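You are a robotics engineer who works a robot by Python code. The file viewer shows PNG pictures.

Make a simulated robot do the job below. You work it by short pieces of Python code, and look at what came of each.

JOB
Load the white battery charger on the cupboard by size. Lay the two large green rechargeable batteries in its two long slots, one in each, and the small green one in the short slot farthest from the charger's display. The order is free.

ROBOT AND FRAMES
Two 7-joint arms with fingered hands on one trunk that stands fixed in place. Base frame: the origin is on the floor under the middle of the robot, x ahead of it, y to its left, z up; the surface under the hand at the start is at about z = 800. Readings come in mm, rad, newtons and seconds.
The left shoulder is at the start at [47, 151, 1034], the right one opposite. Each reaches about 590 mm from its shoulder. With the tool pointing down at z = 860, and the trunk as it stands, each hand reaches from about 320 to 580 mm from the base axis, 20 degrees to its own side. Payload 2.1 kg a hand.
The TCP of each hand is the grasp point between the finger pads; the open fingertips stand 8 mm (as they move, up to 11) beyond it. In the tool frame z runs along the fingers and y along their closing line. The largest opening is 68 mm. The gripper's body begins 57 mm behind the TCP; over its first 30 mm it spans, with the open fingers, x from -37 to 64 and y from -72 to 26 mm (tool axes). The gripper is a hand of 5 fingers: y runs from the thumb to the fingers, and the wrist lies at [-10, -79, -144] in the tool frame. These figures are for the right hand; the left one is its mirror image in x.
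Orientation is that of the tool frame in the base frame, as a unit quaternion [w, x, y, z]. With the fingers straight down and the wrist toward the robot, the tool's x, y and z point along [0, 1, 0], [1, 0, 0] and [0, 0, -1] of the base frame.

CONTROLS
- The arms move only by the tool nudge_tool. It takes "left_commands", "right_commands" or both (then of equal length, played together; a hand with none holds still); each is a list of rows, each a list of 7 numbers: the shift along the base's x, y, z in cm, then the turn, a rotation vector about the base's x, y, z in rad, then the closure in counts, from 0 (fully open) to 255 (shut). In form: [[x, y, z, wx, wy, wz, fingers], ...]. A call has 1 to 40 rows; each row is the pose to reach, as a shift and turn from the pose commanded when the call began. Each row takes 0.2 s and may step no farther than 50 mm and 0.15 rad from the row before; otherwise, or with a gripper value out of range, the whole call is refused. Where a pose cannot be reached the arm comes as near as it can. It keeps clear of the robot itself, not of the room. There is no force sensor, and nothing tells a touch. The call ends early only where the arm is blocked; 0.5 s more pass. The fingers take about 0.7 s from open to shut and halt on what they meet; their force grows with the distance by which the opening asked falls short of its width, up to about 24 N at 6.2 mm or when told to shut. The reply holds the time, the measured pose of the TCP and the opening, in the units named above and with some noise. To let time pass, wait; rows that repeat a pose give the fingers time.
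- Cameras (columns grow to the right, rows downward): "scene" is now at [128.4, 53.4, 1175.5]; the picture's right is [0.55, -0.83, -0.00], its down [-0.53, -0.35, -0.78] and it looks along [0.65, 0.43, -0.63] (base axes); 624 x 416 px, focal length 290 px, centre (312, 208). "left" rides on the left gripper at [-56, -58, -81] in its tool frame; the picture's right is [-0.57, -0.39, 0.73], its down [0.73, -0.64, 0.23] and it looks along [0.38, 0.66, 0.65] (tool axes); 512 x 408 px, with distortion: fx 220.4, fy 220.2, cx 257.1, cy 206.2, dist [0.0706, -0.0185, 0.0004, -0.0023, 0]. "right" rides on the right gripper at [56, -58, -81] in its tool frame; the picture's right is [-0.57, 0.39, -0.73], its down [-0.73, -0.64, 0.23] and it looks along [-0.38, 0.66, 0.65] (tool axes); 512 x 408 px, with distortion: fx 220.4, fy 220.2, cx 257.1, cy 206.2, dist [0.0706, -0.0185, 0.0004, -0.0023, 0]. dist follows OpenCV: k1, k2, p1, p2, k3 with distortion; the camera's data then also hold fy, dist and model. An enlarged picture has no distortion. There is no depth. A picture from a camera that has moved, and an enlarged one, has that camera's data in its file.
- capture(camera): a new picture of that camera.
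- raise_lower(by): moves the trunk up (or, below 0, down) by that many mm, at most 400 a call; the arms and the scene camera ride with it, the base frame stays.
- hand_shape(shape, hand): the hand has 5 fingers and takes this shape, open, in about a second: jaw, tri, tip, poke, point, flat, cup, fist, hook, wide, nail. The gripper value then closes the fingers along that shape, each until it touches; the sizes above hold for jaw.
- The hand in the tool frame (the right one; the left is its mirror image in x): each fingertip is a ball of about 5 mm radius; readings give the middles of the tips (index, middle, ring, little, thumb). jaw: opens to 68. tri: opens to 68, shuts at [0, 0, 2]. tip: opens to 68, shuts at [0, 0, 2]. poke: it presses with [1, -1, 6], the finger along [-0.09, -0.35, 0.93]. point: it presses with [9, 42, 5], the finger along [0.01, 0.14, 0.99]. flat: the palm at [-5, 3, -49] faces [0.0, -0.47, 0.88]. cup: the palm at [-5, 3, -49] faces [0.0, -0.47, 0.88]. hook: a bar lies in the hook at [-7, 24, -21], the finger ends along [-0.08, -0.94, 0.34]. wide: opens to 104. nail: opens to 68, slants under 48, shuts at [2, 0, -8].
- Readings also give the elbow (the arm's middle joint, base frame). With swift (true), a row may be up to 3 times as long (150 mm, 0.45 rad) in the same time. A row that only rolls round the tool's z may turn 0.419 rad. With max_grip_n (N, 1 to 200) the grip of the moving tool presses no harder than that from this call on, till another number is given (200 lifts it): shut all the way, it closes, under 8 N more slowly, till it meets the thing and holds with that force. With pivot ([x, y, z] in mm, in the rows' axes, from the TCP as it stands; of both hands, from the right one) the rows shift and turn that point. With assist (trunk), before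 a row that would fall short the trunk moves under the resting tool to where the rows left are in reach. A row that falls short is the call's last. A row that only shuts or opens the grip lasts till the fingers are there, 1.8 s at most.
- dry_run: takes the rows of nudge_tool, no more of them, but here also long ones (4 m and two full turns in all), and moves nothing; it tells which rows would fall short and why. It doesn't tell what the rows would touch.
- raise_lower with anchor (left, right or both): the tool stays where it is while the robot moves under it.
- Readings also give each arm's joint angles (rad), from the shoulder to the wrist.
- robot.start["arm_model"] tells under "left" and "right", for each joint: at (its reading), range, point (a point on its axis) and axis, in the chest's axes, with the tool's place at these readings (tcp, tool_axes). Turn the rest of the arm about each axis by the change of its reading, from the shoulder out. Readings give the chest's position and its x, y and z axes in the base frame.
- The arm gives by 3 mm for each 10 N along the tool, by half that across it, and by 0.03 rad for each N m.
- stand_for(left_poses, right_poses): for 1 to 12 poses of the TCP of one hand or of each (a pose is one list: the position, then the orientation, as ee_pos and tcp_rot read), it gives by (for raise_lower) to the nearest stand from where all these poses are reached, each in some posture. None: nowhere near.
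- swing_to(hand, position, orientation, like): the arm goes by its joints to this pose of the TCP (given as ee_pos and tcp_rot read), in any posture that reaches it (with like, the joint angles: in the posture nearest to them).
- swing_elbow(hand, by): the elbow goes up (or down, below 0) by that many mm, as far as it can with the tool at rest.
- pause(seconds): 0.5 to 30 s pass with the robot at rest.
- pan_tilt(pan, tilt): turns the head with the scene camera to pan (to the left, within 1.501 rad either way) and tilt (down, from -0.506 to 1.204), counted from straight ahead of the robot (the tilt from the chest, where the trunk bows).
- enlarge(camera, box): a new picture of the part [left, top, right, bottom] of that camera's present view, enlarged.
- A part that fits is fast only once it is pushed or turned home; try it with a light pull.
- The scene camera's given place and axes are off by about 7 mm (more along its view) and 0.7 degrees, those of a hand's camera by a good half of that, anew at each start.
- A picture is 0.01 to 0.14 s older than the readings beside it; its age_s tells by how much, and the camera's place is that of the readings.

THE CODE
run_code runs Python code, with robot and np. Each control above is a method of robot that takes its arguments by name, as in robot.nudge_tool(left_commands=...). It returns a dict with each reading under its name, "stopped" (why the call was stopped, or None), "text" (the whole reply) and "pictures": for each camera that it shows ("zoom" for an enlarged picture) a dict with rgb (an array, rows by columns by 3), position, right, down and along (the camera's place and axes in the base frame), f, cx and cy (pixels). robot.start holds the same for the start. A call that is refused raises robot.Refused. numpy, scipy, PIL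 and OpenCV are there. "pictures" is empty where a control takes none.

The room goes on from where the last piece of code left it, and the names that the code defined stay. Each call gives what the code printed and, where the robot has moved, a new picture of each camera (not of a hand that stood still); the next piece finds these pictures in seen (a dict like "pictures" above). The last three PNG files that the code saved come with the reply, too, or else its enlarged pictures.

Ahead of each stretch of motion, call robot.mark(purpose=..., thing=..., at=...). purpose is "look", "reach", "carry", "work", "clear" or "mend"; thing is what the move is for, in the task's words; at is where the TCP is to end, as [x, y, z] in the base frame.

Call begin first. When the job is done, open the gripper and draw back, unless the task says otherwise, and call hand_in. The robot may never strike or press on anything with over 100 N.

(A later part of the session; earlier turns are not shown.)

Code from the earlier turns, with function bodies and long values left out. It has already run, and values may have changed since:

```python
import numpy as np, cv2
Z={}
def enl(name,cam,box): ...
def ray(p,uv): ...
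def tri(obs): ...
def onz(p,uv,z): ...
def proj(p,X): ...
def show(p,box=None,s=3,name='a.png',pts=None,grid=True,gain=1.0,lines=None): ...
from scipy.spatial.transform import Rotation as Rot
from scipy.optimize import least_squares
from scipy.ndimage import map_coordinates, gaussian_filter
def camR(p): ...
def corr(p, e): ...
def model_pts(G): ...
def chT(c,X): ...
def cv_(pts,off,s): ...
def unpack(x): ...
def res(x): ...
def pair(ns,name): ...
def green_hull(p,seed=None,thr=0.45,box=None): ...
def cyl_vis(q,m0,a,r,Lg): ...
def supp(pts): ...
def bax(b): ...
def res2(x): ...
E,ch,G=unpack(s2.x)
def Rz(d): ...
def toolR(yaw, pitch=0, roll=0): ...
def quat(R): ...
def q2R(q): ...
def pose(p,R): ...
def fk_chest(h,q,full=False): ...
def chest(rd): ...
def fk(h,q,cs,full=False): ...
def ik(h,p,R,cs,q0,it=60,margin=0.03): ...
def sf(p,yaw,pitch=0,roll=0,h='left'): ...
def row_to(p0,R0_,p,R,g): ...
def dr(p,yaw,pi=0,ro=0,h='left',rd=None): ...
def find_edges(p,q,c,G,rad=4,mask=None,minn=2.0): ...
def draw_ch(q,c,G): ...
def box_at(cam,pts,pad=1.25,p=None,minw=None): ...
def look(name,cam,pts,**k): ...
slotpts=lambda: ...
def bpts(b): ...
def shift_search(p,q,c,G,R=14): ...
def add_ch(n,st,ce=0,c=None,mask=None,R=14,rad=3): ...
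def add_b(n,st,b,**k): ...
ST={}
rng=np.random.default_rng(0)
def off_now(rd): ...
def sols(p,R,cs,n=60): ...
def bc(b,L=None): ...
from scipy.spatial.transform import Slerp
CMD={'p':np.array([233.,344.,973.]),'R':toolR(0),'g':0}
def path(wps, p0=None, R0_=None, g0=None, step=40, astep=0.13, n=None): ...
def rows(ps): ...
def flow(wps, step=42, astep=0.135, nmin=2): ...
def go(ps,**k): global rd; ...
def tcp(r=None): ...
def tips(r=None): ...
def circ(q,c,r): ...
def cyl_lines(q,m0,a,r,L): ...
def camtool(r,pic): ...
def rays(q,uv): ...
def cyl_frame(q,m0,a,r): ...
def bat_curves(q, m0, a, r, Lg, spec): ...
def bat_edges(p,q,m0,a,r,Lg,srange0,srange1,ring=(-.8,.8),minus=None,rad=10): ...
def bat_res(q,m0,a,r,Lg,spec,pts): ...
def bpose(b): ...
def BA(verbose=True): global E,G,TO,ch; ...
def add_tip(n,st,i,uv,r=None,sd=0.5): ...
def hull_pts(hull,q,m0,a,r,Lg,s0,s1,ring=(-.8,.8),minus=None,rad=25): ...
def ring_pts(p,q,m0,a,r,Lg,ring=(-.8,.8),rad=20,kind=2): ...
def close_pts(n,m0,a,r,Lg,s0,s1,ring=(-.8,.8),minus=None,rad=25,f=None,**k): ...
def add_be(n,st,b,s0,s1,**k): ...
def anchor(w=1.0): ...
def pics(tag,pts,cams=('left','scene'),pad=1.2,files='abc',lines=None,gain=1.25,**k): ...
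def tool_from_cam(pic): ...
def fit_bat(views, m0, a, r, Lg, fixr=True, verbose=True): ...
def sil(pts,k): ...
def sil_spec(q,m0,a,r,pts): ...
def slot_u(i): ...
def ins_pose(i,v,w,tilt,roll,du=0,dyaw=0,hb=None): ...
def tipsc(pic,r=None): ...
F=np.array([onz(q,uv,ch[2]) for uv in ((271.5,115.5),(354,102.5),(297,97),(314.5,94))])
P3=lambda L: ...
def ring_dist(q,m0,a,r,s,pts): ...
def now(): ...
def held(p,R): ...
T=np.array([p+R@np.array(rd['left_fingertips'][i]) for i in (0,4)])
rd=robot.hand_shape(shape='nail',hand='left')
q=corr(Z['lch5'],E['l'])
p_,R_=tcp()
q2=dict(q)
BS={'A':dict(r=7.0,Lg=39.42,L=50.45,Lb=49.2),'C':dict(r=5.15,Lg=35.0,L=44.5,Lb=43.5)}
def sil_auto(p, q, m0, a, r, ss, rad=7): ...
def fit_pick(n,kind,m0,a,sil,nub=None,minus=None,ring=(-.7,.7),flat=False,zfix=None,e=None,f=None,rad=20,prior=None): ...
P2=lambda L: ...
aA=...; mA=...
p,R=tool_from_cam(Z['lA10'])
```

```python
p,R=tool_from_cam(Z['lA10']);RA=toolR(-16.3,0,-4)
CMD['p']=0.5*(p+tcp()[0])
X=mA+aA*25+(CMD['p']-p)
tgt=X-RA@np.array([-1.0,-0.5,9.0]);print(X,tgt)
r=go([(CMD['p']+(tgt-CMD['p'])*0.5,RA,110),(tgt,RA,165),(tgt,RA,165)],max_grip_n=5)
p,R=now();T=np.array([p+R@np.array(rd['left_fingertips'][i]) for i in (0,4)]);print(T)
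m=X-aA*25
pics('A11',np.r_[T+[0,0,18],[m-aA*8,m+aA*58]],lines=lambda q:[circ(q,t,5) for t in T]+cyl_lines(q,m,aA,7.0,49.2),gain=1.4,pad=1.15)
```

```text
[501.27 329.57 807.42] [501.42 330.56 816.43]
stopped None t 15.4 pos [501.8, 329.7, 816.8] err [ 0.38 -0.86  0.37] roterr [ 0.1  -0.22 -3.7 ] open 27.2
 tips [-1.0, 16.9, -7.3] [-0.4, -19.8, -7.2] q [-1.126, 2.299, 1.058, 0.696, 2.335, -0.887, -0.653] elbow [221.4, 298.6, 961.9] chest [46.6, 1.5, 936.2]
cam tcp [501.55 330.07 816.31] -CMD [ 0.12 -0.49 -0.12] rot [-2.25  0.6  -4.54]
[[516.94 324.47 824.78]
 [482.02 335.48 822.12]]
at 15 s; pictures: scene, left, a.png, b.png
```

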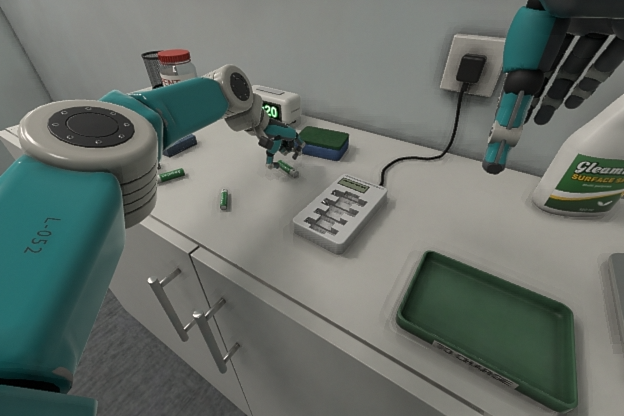

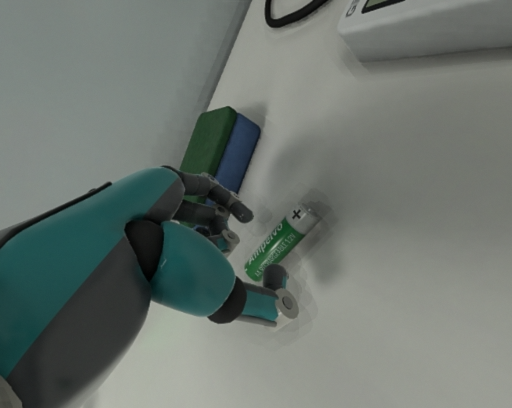

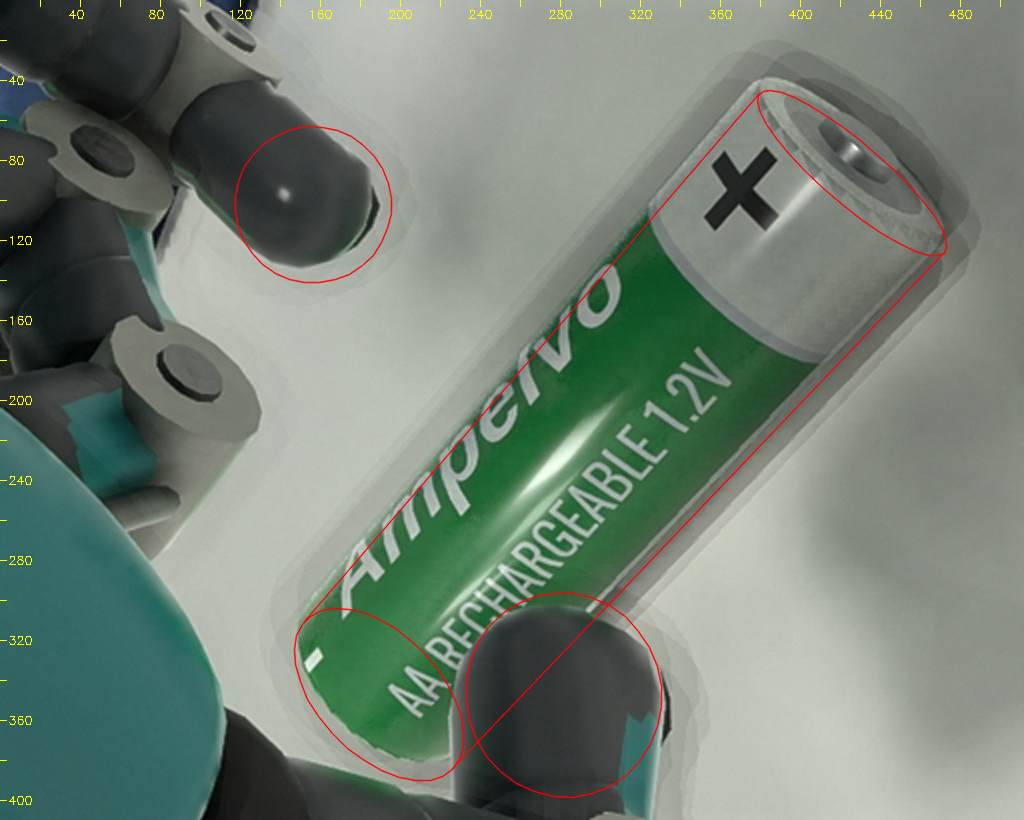

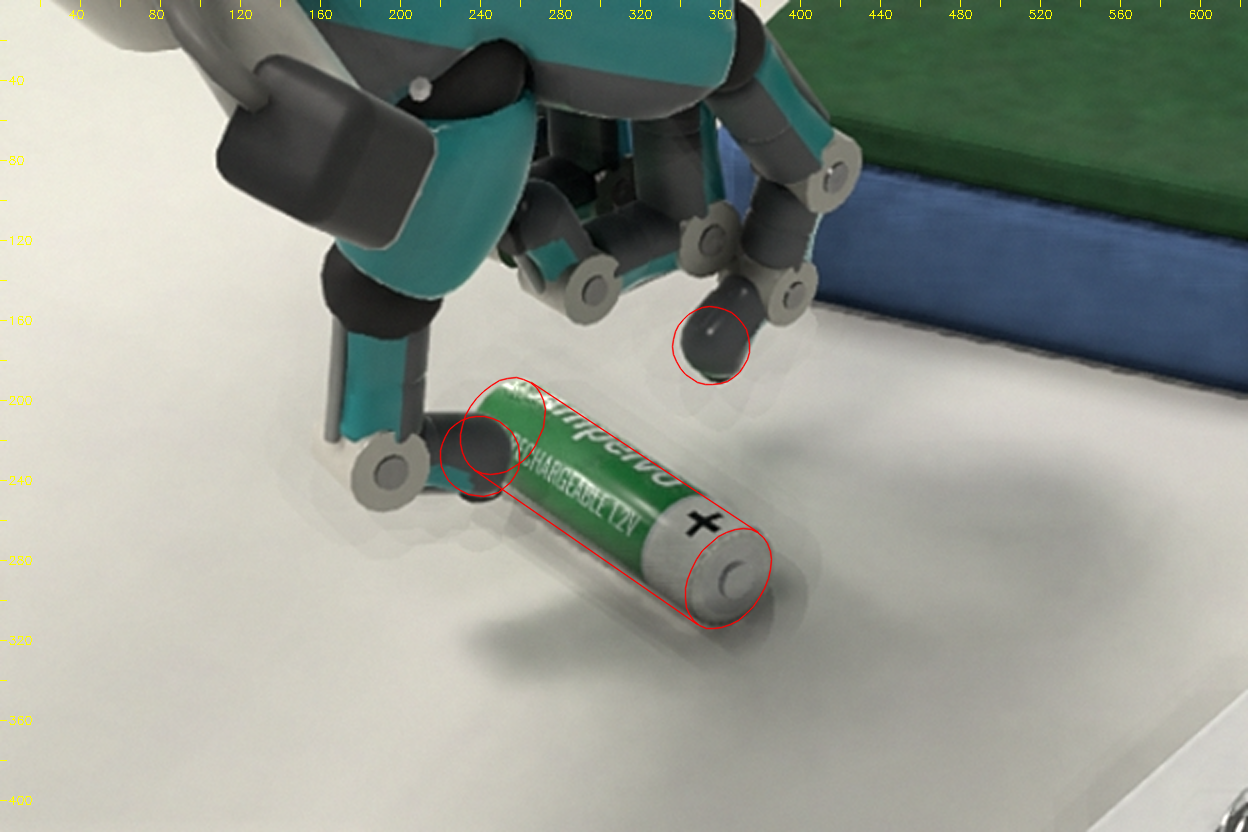

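```python
RA=toolR(-16.3,0,-0.5)
pg=np.r_[X[:2],0]-RA@np.array([-0.9,-1.2,0]);pg[2]=797.6;pg[:2]+=np.array([0.3,0.2]);print(pg)
ps=[(pg+[0,0,11],toolR(-16.3,0,-2),170),(pg+[0,0,3.5],RA,170),(pg,RA,170)]
print(robot.dry_run(left_commands=rows(ps))['text'])
r=go(ps)
p,R=now();T=np.array([p+R@np.array(rd['left_fingertips'][i]) for i in (0,4)]);print(T)
pics('A12',np.r_[T+[0,0,18],[m-aA*8,m+aA*58]],lines=lambda q:[circ(q,t,5) for t in T]+cyl_lines(q,m,aA,7.0,49.2),gain=1.4,pad=1.15)
```

```text
[502.97 330.29 797.6 ]
every row is in reach
left fingertips at the last pose, as now bent (base frame): [[519.0, 324.0, 804.0], [502.0, 336.0, 827.0], [502.0, 346.0, 833.0], [505.0, 354.0, 837.0], [484.0, 335.0, 804.0]]
stopped None t 16.5 pos [503.4, 329.3, 796.9] err [ 0.43 -0.99 -0.7 ] roterr [-0.73 -4.03 -6.5 ] open 23.6
 tips [-0.6, 15.9, -8.1] [-1.4, -17.6, -8.4] q [-1.162, 2.423, 0.831, 0.52, 2.616, -0.913, -0.773] elbow [236.9, 281.6, 956.6] chest [46.4, 1.1, 936.2]
cam tcp [503.31 329.33 798.38] -CMD [ 0.34 -0.97  0.78] rot [-1.43 -4.19 -5.23]
[[518.27 324.24 806.69]
 [485.94 333.05 806.55]]
at 16 s; pictures: scene, left, a.png, b.png
```

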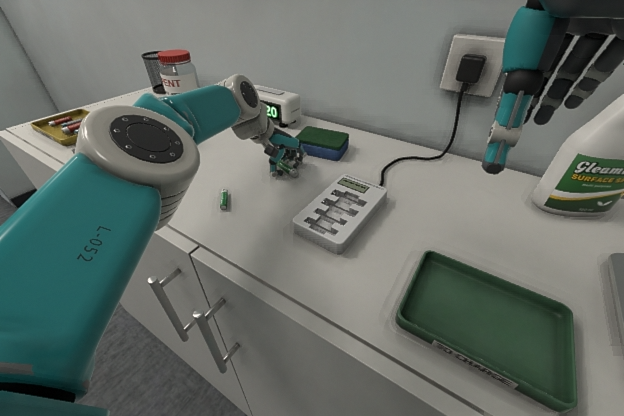

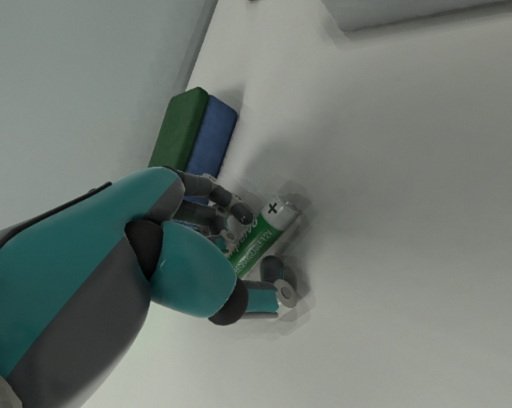

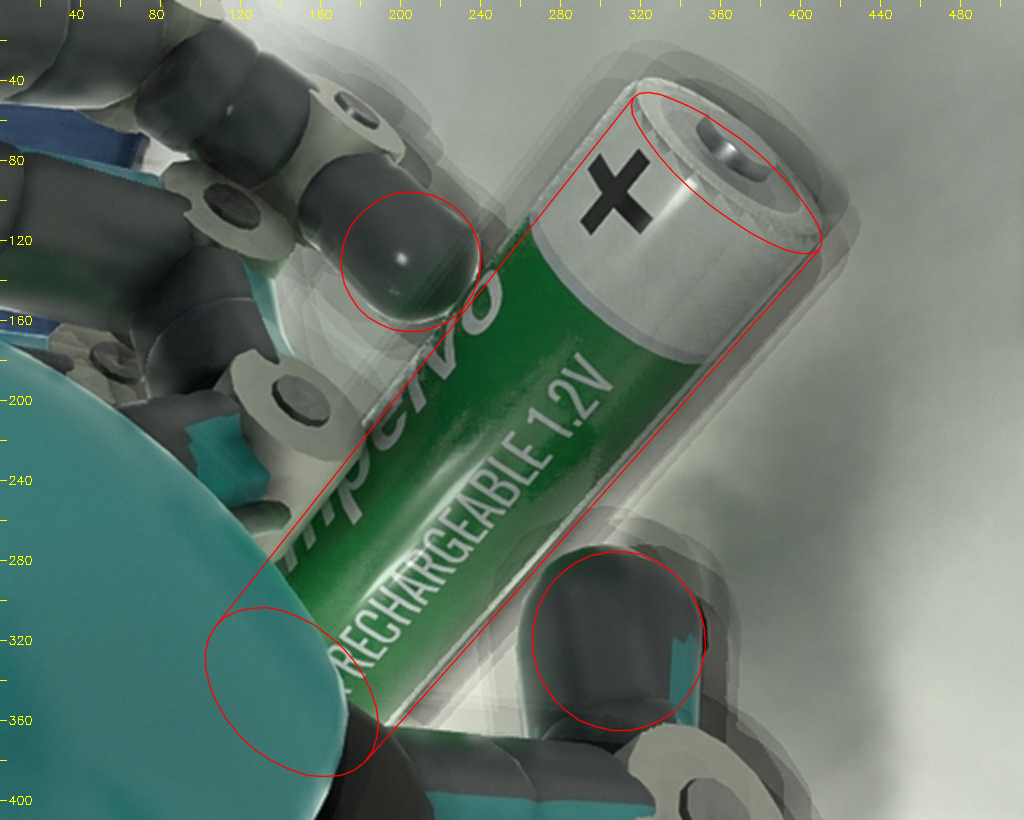

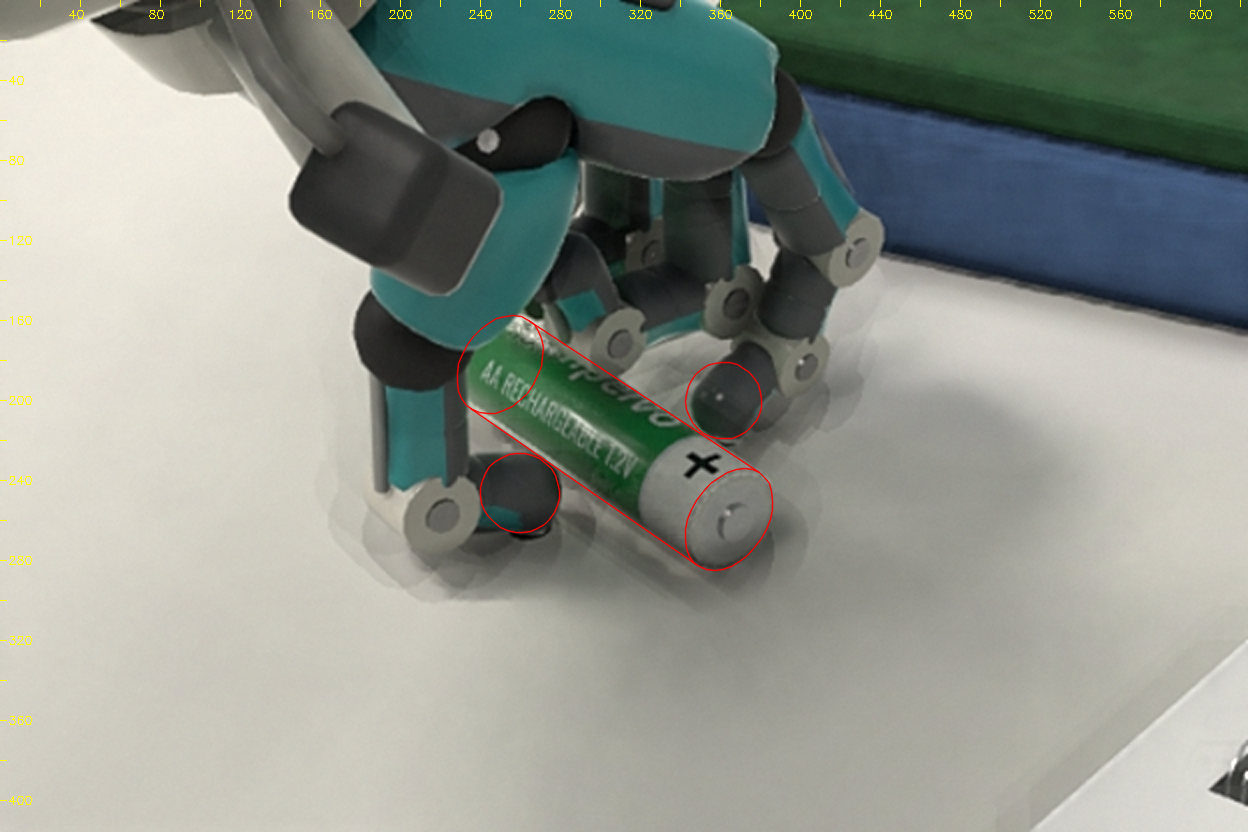

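```python
pg2=CMD['p']+[0,0.5,-1.2]
r=go([(pg2,RA,170),(pg2,RA,255)],max_grip_n=5)
p,R=now();T=np.array([p+R@np.array(rd['left_fingertips'][i]) for i in (0,4)]);print(T)
pics('A13',np.r_[T+[0,0,18],[m-aA*8,m+aA*58]],lines=lambda q:[circ(q,t,5) for t in T]+cyl_lines(q,m,aA,7.0,49.2),gain=1.4,pad=1.15)
```

```text
stopped None t 17.7 pos [503.6, 329.4, 796.7] err [ 0.63 -1.39  0.3 ] roterr [-1.14 -6.83 -3.7 ] open 11.4
 tips [-2.0, 6.9, -7.8] [-0.8, -15.4, -8.8] q [-1.162, 2.428, 0.812, 0.51, 2.642, -0.915, -0.782] elbow [237.2, 280.1, 953.8] chest [46.6, 1.5, 936.4]
cam tcp [503.44 329.42 798.3 ] -CMD [ 0.47 -1.37  1.9 ] rot [-1.77 -4.7  -4.96]
[[509.38 325.57 806.2 ]
 [488.34 333.09 806.89]]
at 18 s; pictures: scene, left, a.png, b.png
```

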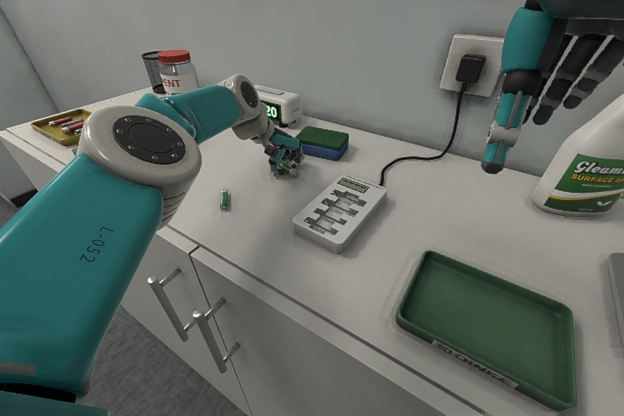

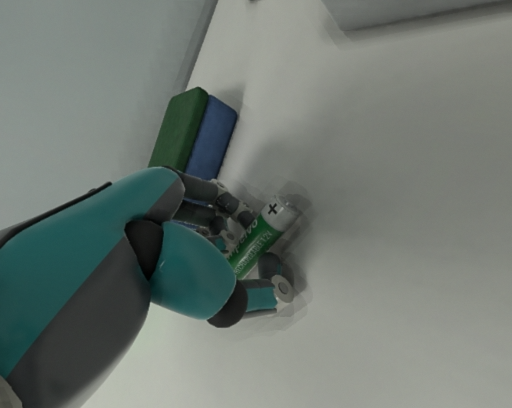

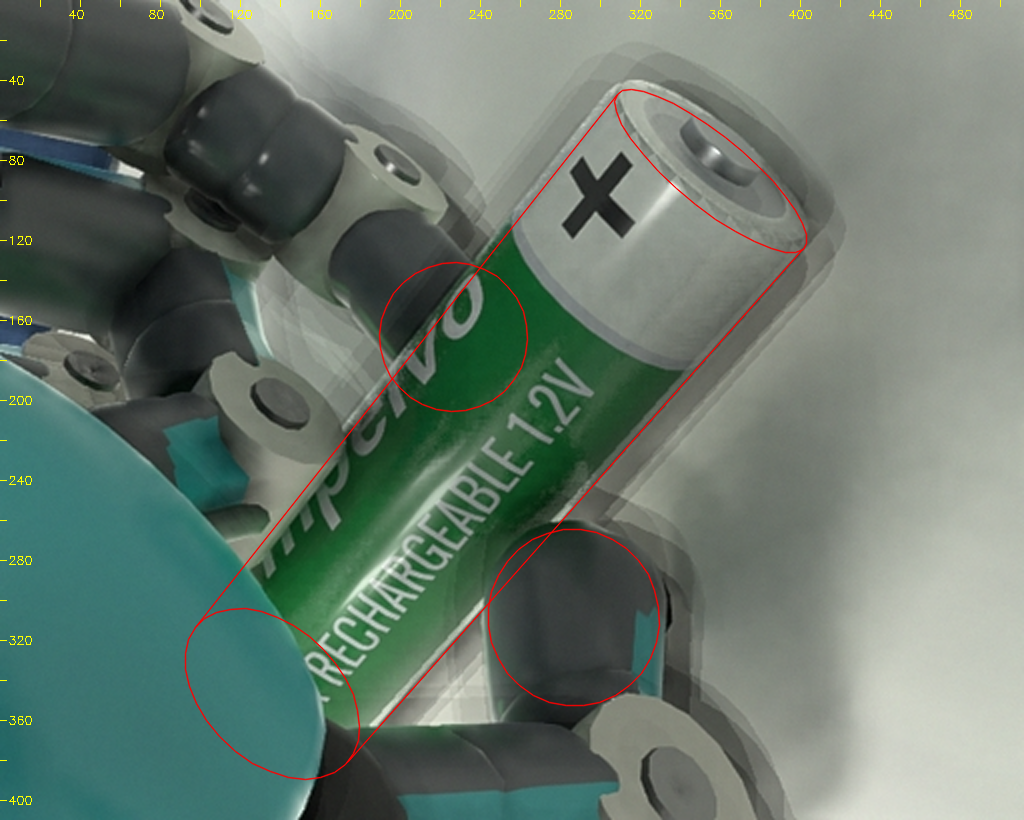

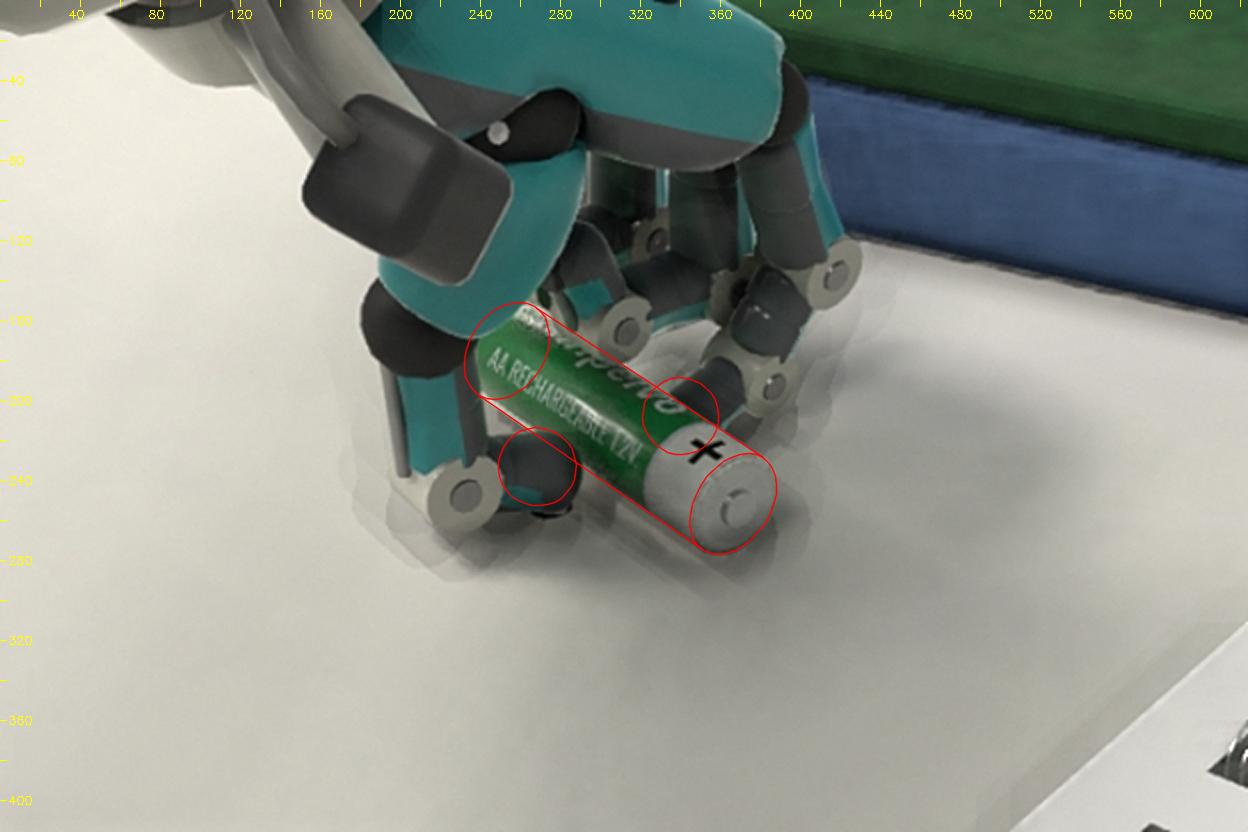

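```python
robot.mark(purpose='carry',thing='large green rechargeable battery',at=[464.,187.,818.])
p0=CMD['p'].copy()
r=go([(p0+[0,0,7],RA,255),(p0+[0,0,15],RA,255)])
p,R=now();T=np.array([p+R@np.array(rd['left_fingertips'][i]) for i in (0,4)]);print(T)
HB=dict(m=np.array([25.3,-2.5,-11.0]),a=np.array([-1.,0,0]));m,a=held(p,R)
pics('A14',np.r_[T+[0,0,18],[m-a*8,m+a*58]],lines=lambda q:[circ(q,t,5) for t in T]+cyl_lines(q,m,a,7.0,49.2),gain=1.4,pad=1.15)
```

```text
stopped None t 18.8 pos [504.1, 331.7, 808.1] err [ 1.13  0.91 -3.3 ] roterr [-0.73 -4.02 -4.9 ] open 8.5
 tips [-1.9, 6.4, -6.7] [-0.8, -12.2, -7.9] q [-1.119, 2.429, 0.799, 0.515, 2.627, -0.944, -0.763] elbow [237.3, 279.8, 962.9] chest [46.4, 0.8, 936.0]
cam tcp [503.64 329.75 810.23] -CMD [ 0.67 -1.04 -1.17] rot [-1.99 -3.82 -4.29]
[[509.16 326.14 817.01]
 [491.63 332.5  817.97]]
at 19 s; pictures: scene, left, a.png, b.png
```

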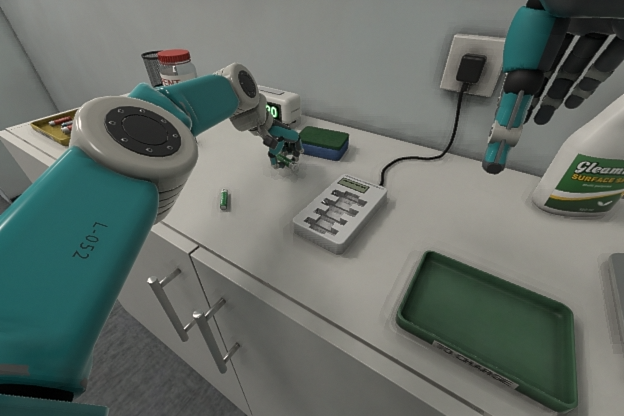

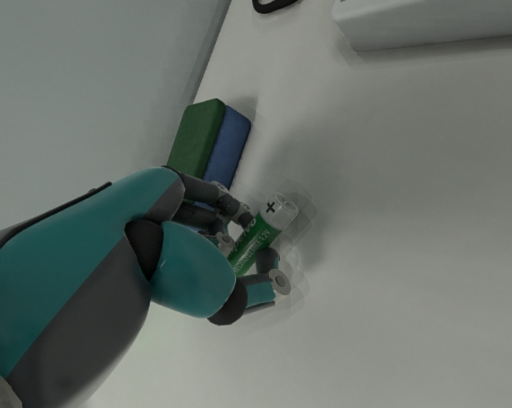

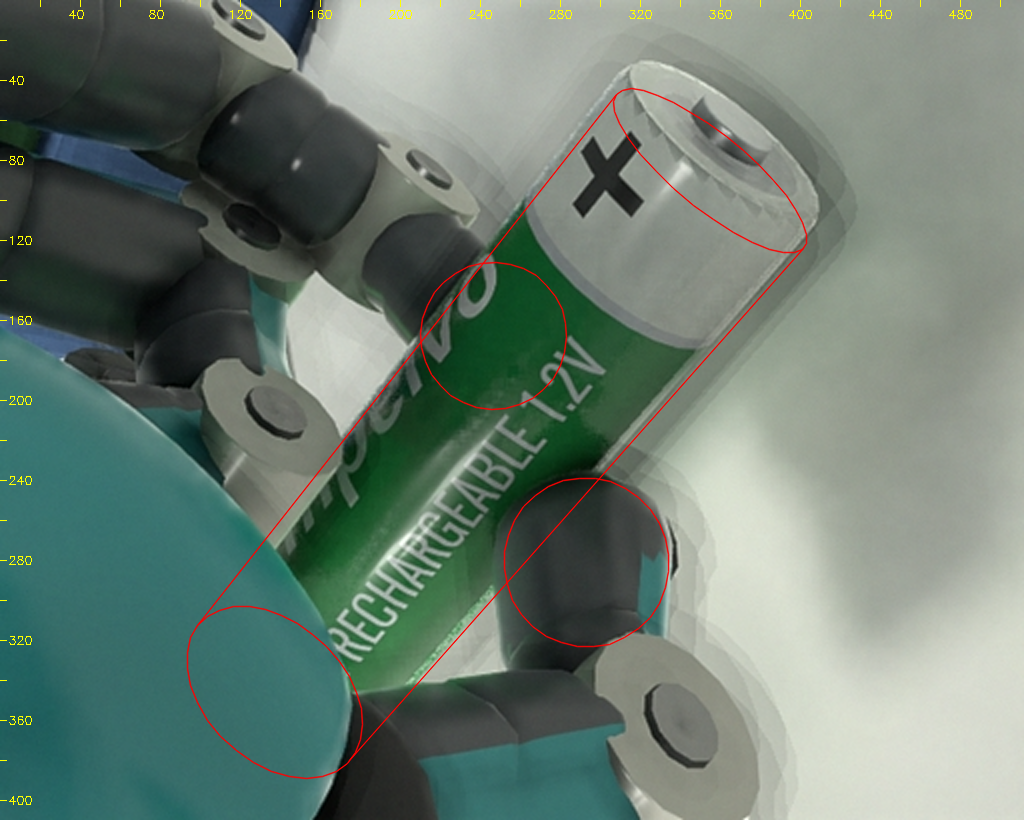

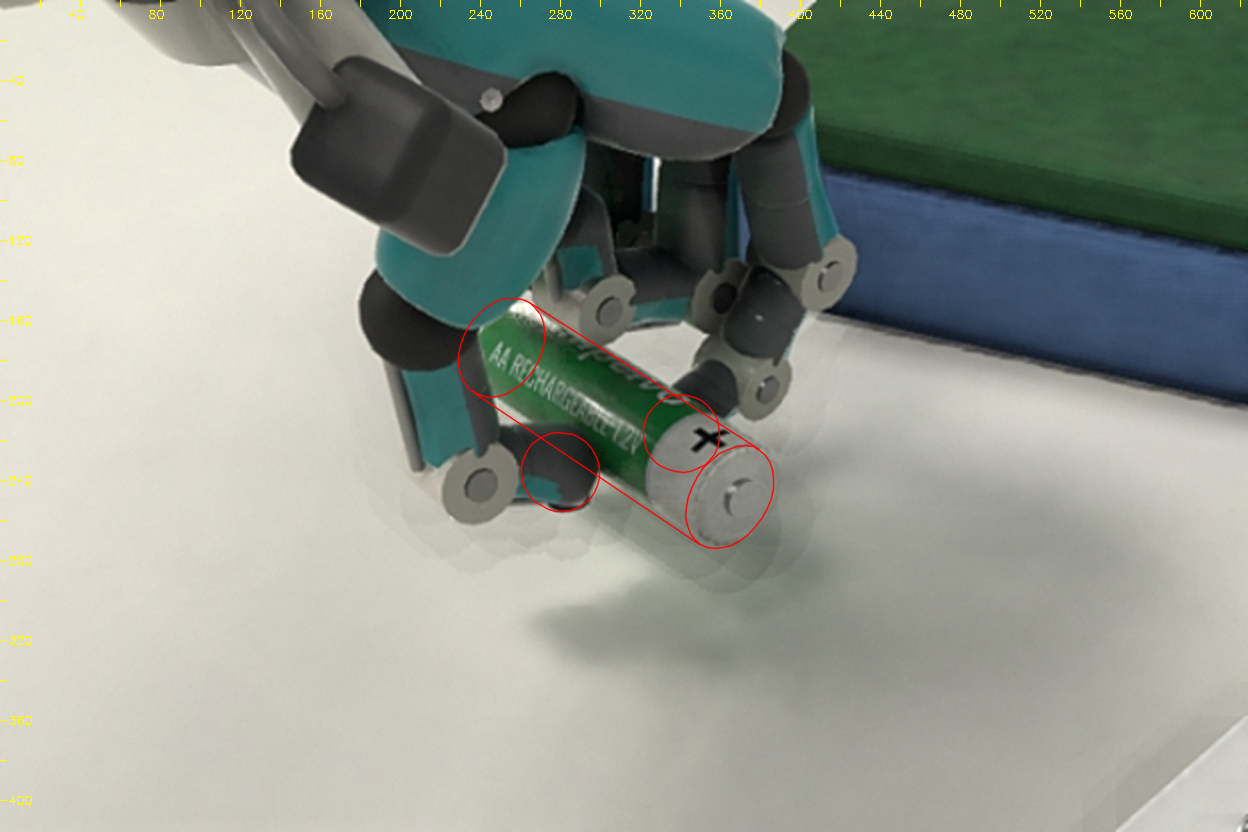

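```python
show(Z['lA14'],box=[130,20,430,370],s=3,name='b.png',gain=1.6)
p,R=tool_from_cam(Z['lA14'])
m1,a1=fit_pick('lA14','A',m,a,P2([(622,72),(525,200),(420,335),(345,432),(290,515),(817,220),(705,348),(612,458),(492,597),(412,688)]),nub=P2([(738,123)])[0],f='a.png')
print('tool mid',R.T@(m1+a1*25.2-p),R.T@a1)
def on_plane(n,uv,x,pR=None):
    p,R=pR or tool_from_cam(Z[n]);o,d=ray(corr(Z[n],E[n[0]]),uv);o=R.T@(o-p);d=R.T@d;return o+d*(x-o[0])/d[0]
for nm,uv,x in (('thumbIP',(340.5,362.5),-7.5),('idxDIP',(214,85),-7.5),('midDIP',(137,205),0.5)):
    print(nm,on_plane('lA14',uv,x))
for nm,uv,x in (('thumbIP',(240.5,242.5),-7.5),('idxDIP',(383.5,195),-7.5),('idxPIP',(415,138),-7.5),('midDIP',(304,156),0.5),('midPIP',(360,148),0.5)):
    print(nm,on_plane('sA14',uv,x,(p,R)))
```

```text
lA14 mid [500.68 328.51 821.34] yaw -107.73 tilt 2.47 res 2.9 sd [0.35 0.24 0.42] [0.83 1.06]
tool mid [ -2.02  -2.35 -11.14] [-1.   -0.02 -0.04]
thumbIP [ -7.5  -28.51 -16.65]
idxDIP [ -7.5   15.66 -12.31]
midDIP [  0.5   -1.91 -26.54]
thumbIP [ -7.5  -28.58 -15.8 ]
idxDIP [ -7.5   16.44 -11.83]
idxPIP [ -7.5   27.45 -24.47]
midDIP [  0.5   -2.18 -26.81]
midPIP [  0.5   15.53 -22.58]
at 19 s; pictures: b.png, a.png
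```

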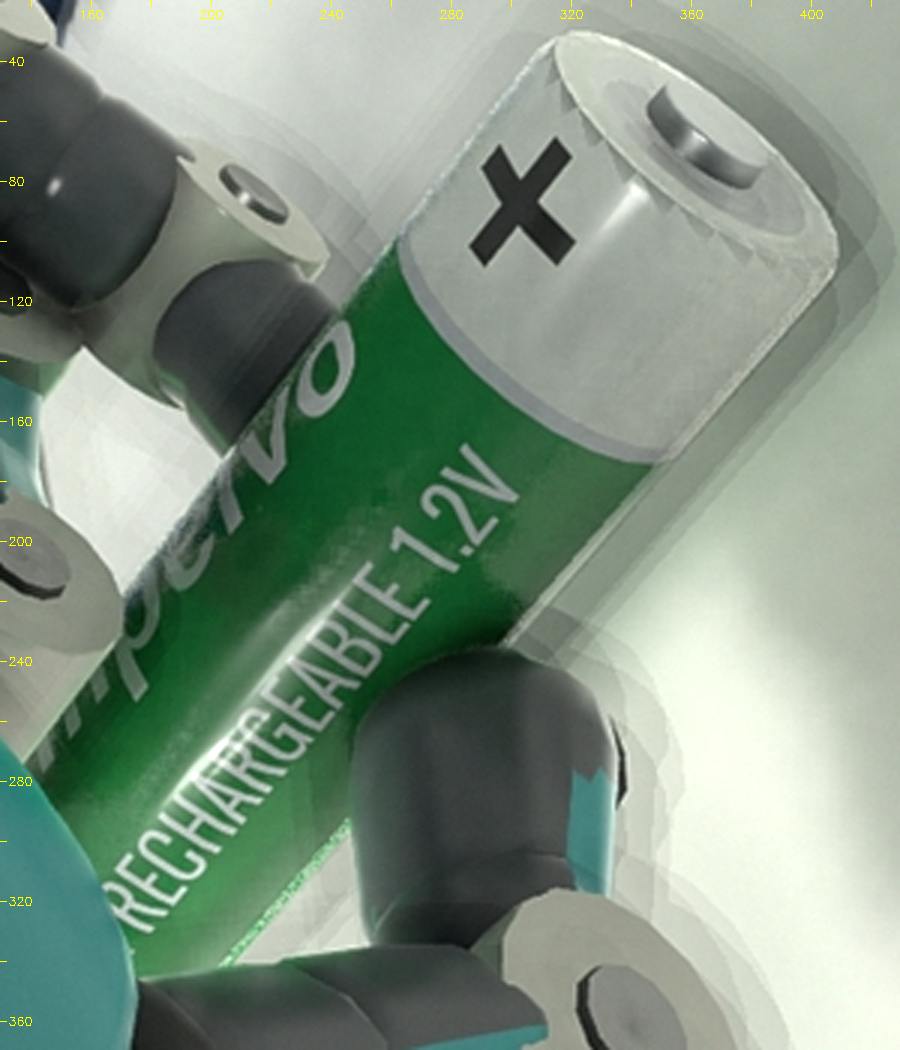

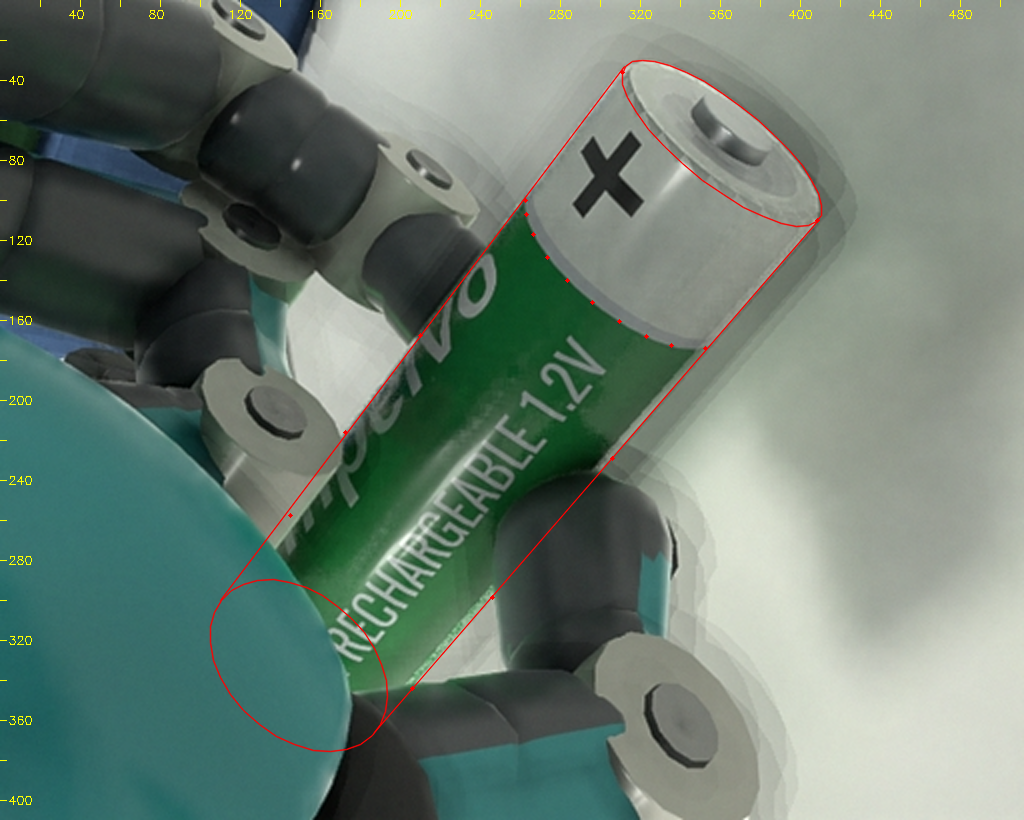

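```python
def setHB(m1,a1,p,R):
    global HB
    HB=dict(m=R.T@(m1-p),a=R.T@a1);print('HB',HB)
setHB(m1,a1,p,R)
p1,R1=ins_pose(1,18.5,13,15,-15);print(p1,R1[:,2],R1@HB['a'])
mid=(CMD['p']+p1)/2;mid[2]=p1[2]+6
Rm=Slerp([0,1],Rot.from_matrix([CMD['R'],R1]))(0.5).as_matrix()
ps=flow([(mid,Rm,255),(p1,R1,255)],step=24,astep=0.1);print(len(ps),[x[0].round() for x in ps]);print(robot.dry_run(left_commands=rows(ps))['text'])
r=go(ps)
p,R=now();T=np.array([p+R@np.array(rd['left_fingertips'][i]) for i in (0,4)]);m,a=held(p,R)
pics('A15',np.r_[[m-a*8,m+a*58],chT(ch,[[38,28,0],[38,-28,0],[-10,28,0],[-10,-28,0]])],cams=('left','scene','right'),lines=lambda q:draw_ch(q,ch,G)+cyl_lines(q,m,a,7.0,49.2),gain=1.2,pad=1.1)
```

```text
HB {'m': array([ 23.15,  -1.84, -10.07]), 'a': array([-1.  , -0.02, -0.04])}
[470.07 183.22 833.04] [ 0.25 -0.22 -0.94] [-0.03 -0.97  0.26]
7 [array([500., 316., 820.]), array([494., 292., 832.]), array([489., 267., 838.]), array([483., 242., 839.]), array([477., 216., 838.]), array([473., 195., 835.]), array([470., 183., 833.])]
left hand would fall short: row 6 (row 6: joint 2 at its end (1 is at the shoulder); short by 15.0 mm and 0.052 rad; another posture of the arm reaches the last pose; with assist the robot looks for a place from which the rows are in reach)
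left fingertips at the last pose, as now bent (base frame): [[475.0, 182.0, 840.0], [457.0, 196.0, 864.0], [455.0, 207.0, 865.0], [454.0, 214.0, 868.0], [456.0, 183.0, 836.0]]
stopped None t 21.1 pos [476.7, 209.5, 834.6] err [ 6.63 26.28  1.56] roterr [ 42.19  30.65 -59.53] open 8.5
 tips [-1.9, 6.4, -6.7] [-0.5, -11.8, -8.4] q [-0.464, 2.56, 0.143, 1.674, 2.171, -0.038, 0.506] elbow [192.4, 268.0, 1064.8] chest [46.2, 0.4, 935.5]
time: 21.1
left_ee_pos: [476.7, 209.5, 834.6]
left_tcp_rot: [0.143, 0.713, 0.687, 0.009]
left_opening: 8.5
left_shape: nail
left_fingertips: [[-1.9, 6.4, -6.7], [5.9, -2.8, -37.4], [16.1, -5.1, -40.7], [23.8, -4.6, -45.4], [-0.5, -11.8, -8.4]]
left_joint angles: [-0.464, 2.56, 0.143, 1.674, 2.171, -0.038, 0.506]
left_elbow: [192.4, 268.0, 1064.8]
left hand out of reach, approached as far as the arm can: row 6 (row 6: joint 2 at its end (1 is at the shoulder); short by 14.0 mm and 0.035 rad)
right_ee_pos: [344.0, 44.2, 1009.7]
right_tcp_rot: [0.0, 0.708, 0.707, -0.002]
right_opening: 67.6
right_shape: jaw
right_fingertips: [[3.7, 38.6, 2.3], [-6.6, 38.6, 2.8], [-18.0, 38.3, 0.0], [-27.5, 36.9, -12.1], [-0.2, -39.2, 1.3]]
right_joint angles: [2.412, 0.11, -1.307, 1.435, -1.602, 1.833, -1.819]
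right_elbow: [232.7, -148.4, 1072.3]
left joints allow a turn about the tool's z of: [0.175, 0.0]
trunk travel left (down, up): [-175.0, 729.0]
chest position: [46.2, 0.4, 935.5]
chest axes: [[0.9816, -0.0003, -0.191], [0.0, 1.0, -0.0015], [0.191, 0.0014, 0.9816]]
head pan, tilt: [0.585, 0.679]
cam tcp [476.78 209.24 837.19] -CMD [ 6.71 26.02  4.15] rot [ 44.24  33.75 -58.72]
at 21 s; pictures: scene, left, a.png, b.png, c.png
```

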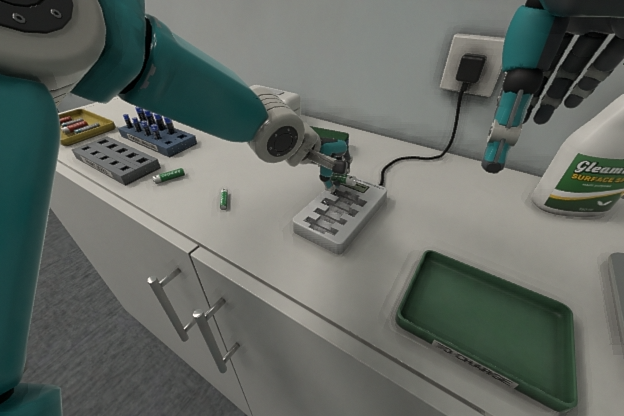

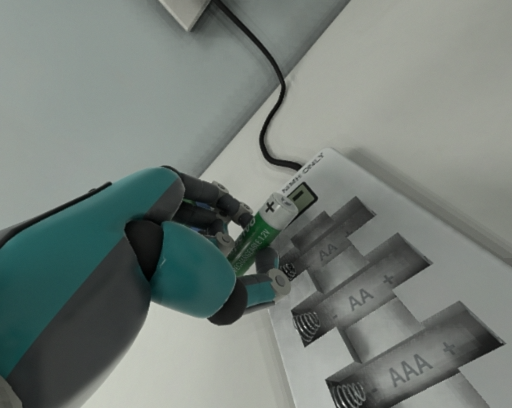

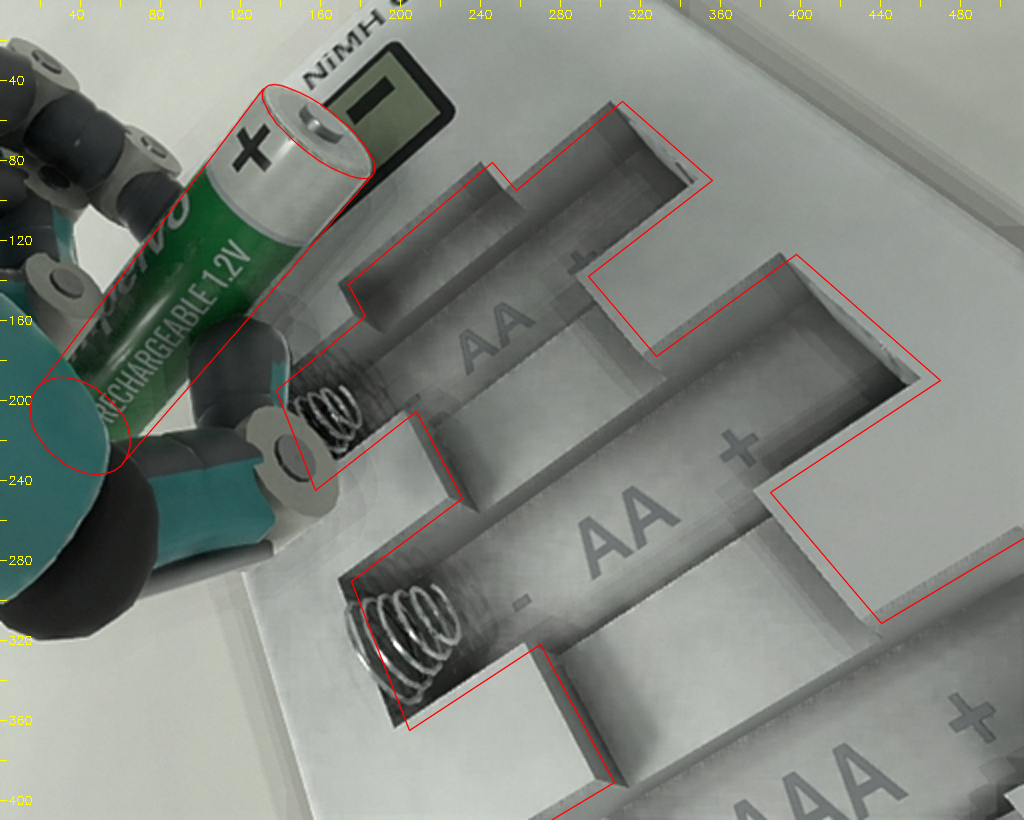

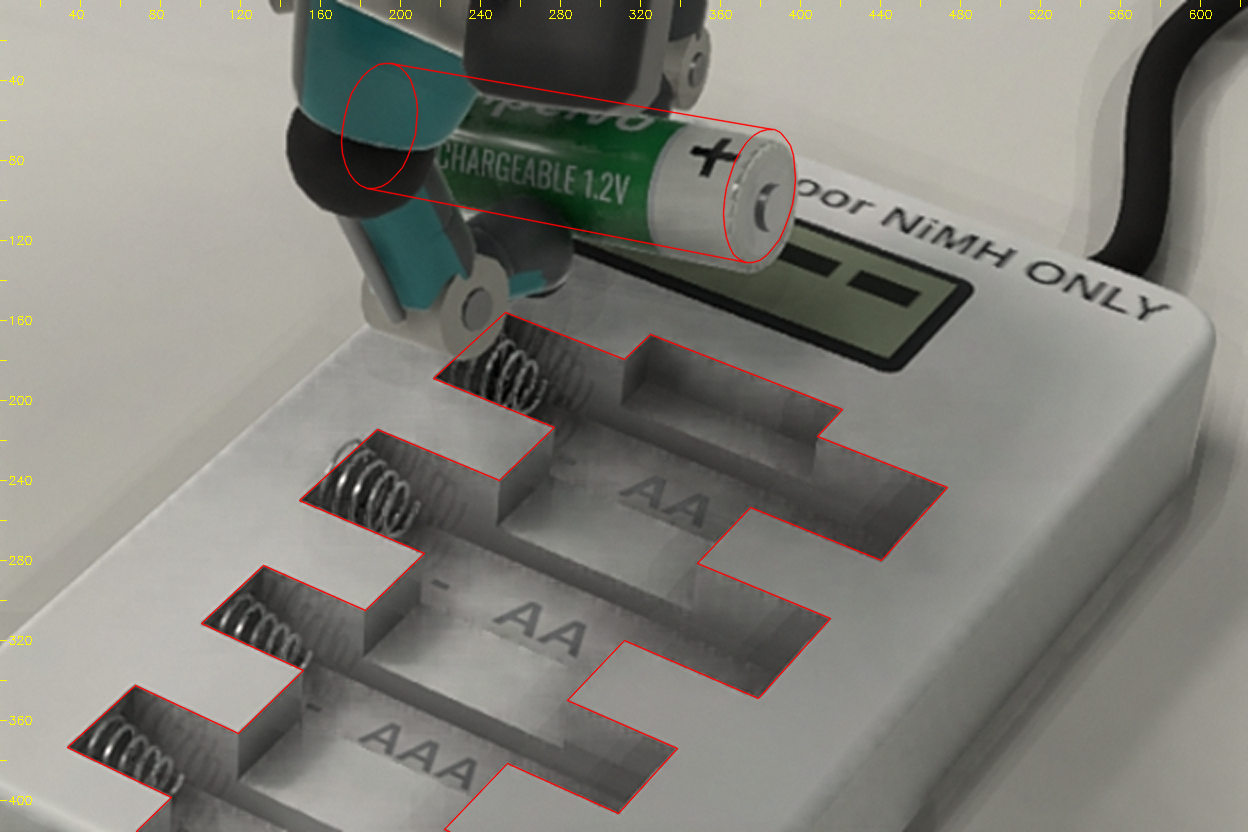

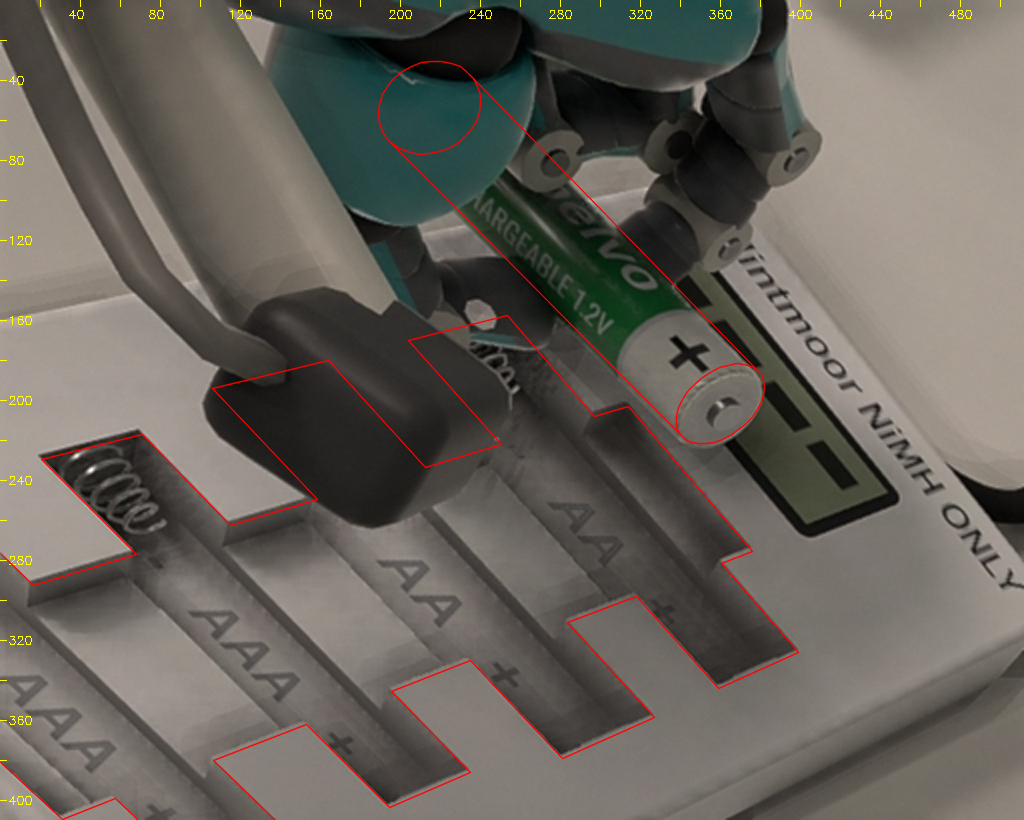

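```python
CMD['p'],CMD['R']=tcp()
def flipped(p,R,n=80):
    out=[]
    for _ in range(n):
        q0=np.array([rng.uniform(-1.1,0),rng.uniform(1.9,2.5),rng.uniform(-0.5,1.5),1.5,rng.uniform(0,2.8),rng.uniform(-1.5,0.3),rng.uniform(-1,2)])
        q,e=ik('left',np.array(p,float)-np.array([3,2,-3]),R,chest(rd),q0,margin=0.0)
        if e<0.5 and q[0]<0.5: out.append((fk('left',q,chest(rd),True)[2][3],q))
    out.sort(key=lambda s_:s_[0][2]);return out
for nm,(pp,RR) in {'now':tcp(),'s1':ins_pose(1,19,1,15,-15),'s1 push':(np.array([464,158,827.]),toolR(-2,0,0)),'s2':ins_pose(2,19,0,13,0),'s4':ins_pose(4,17,1,13,15)}.items():
    so=flipped(pp,RR,40);print(nm,len(so))
    for el,q in so[::max(1,len(so)//6)]+so[-1:]: print('  ',el.round(),q)
```

```text
now 38
   [182. 331. 956.] [-1.15  2.05  1.37  1.66  1.28 -0.75  0.76]
   [182. 325. 987.] [-0.84  2.12  0.93  1.66  1.38 -0.58  0.83]
   [ 183.  317. 1006.] [-0.7   2.19  0.71  1.66  1.44 -0.47  0.87]
   [ 185.  308. 1022.] [-0.61  2.27  0.54  1.66  1.51 -0.36  0.89]
   [ 187.  297. 1037.] [-0.54  2.35  0.4   1.66  1.59 -0.26  0.9 ]
   [ 192.  277. 1055.] [-0.49  2.49  0.22  1.66  1.82 -0.11  0.79]
   [ 195.  266. 1063.] [-0.47  2.56  0.14  1.66  2.46 -0.04  0.21]
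   [ 195.  265. 1064.] [-0.47  2.57  0.13  1.66  2.65 -0.04  0.03]
s1 33
   [185. 330. 954.] [-1.15  2.06  1.3   1.8   1.02 -0.74  1.13]
   [186. 327. 971.] [-0.99  2.09  1.08  1.8   1.03 -0.66  1.2 ]
   [186. 323. 985.] [-0.87  2.14  0.91  1.8   1.03 -0.59  1.27]
   [ 188.  316. 1002.] [-0.75  2.2   0.73  1.8   1.02 -0.5   1.37]
   [ 188.  313. 1008.] [-0.71  2.22  0.67  1.8   1.01 -0.47  1.41]
   [ 190.  305. 1020.] [-0.64  2.29  0.55  1.8   0.98 -0.4   1.51]
   [ 193.  291. 1038.] [-0.57  2.39  0.4   1.8   0.86 -0.31  1.72]
   [ 197.  273. 1054.] [-0.51  2.5   0.26  1.8   0.59 -0.22  2.11]
s1 push 34
   [223. 295. 967.] [-1.15  2.3   1.43  1.65  1.25 -1.13  0.86]
   [ 218.  284. 1007.] [-0.86  2.38  0.99  1.64  1.42 -0.91  0.93]
   [ 216.  269. 1034.] [-0.69  2.49  0.72  1.64  1.56 -0.73  0.95]
   [ 215.  256. 1049.] [-0.62  2.56  0.58  1.64  1.66 -0.62  0.94]
   [ 215.  256. 1049.] [-0.62  2.57  0.58  1.64  1.66 -0.62  0.94]
   [ 215.  256. 1049.] [-0.62  2.57  0.58  1.64  1.66 -0.62  0.94]
   [ 215.  256. 1049.] [-0.62  2.57  0.58  1.64  1.66 -0.62  0.94]
   [ 215.  256. 1049.] [-0.62  2.57  0.58  1.64  1.66 -0.62  0.94]
s2 37
   [188. 328. 957.] [-1.15  2.08  1.39  1.76  1.37 -0.98  0.82]
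   [ 186.  316. 1003.] [-0.74  2.19  0.83  1.76  1.55 -0.72  0.86]
   [ 186.  308. 1020.] [-0.63  2.26  0.65  1.76  1.63 -0.62  0.86]
   [ 188.  290. 1044.] [-0.52  2.39  0.43  1.76  1.79 -0.45  0.81]
   [ 189.  283. 1052.] [-0.49  2.44  0.36  1.76  1.87 -0.4   0.78]
   [ 191.  272. 1061.] [-0.46  2.51  0.28  1.76  2.   -0.32  0.7 ]
   [ 192.  263. 1068.] [-0.45  2.57  0.22  1.76  2.15 -0.27  0.6 ]
   [ 192.  263. 1068.] [-0.45  2.57  0.22  1.76  2.15 -0.27  0.6 ]
s4 38
   [177. 329. 984.] [-0.87  2.07  1.11  1.81  1.7  -1.1   0.71]
   [ 175.  323. 1004.] [-0.7   2.13  0.86  1.81 -1.35  0.99 -2.45]
   [ 175.  315. 1022.] [-0.57  2.21  0.68  1.81  1.89 -0.88  0.66]
   [ 175.  312. 1028.] [-0.54  2.24  0.61  1.81  1.93 -0.85  0.64]
   [ 175.  304. 1040.] [-0.48  2.29  0.51  1.81  2.01 -0.78  0.6 ]
   [ 175.  292. 1055.] [-0.42  2.39  0.38  1.81  2.15 -0.68  0.52]
   [ 179.  264. 1079.] [-0.35  2.57  0.18  1.81  2.49 -0.53  0.28]
   [ 179.  264. 1079.] [-0.35  2.57  0.18  1.81  2.49 -0.53  0.28]
at 21 s; pictures: none, as the robot has not moved
```

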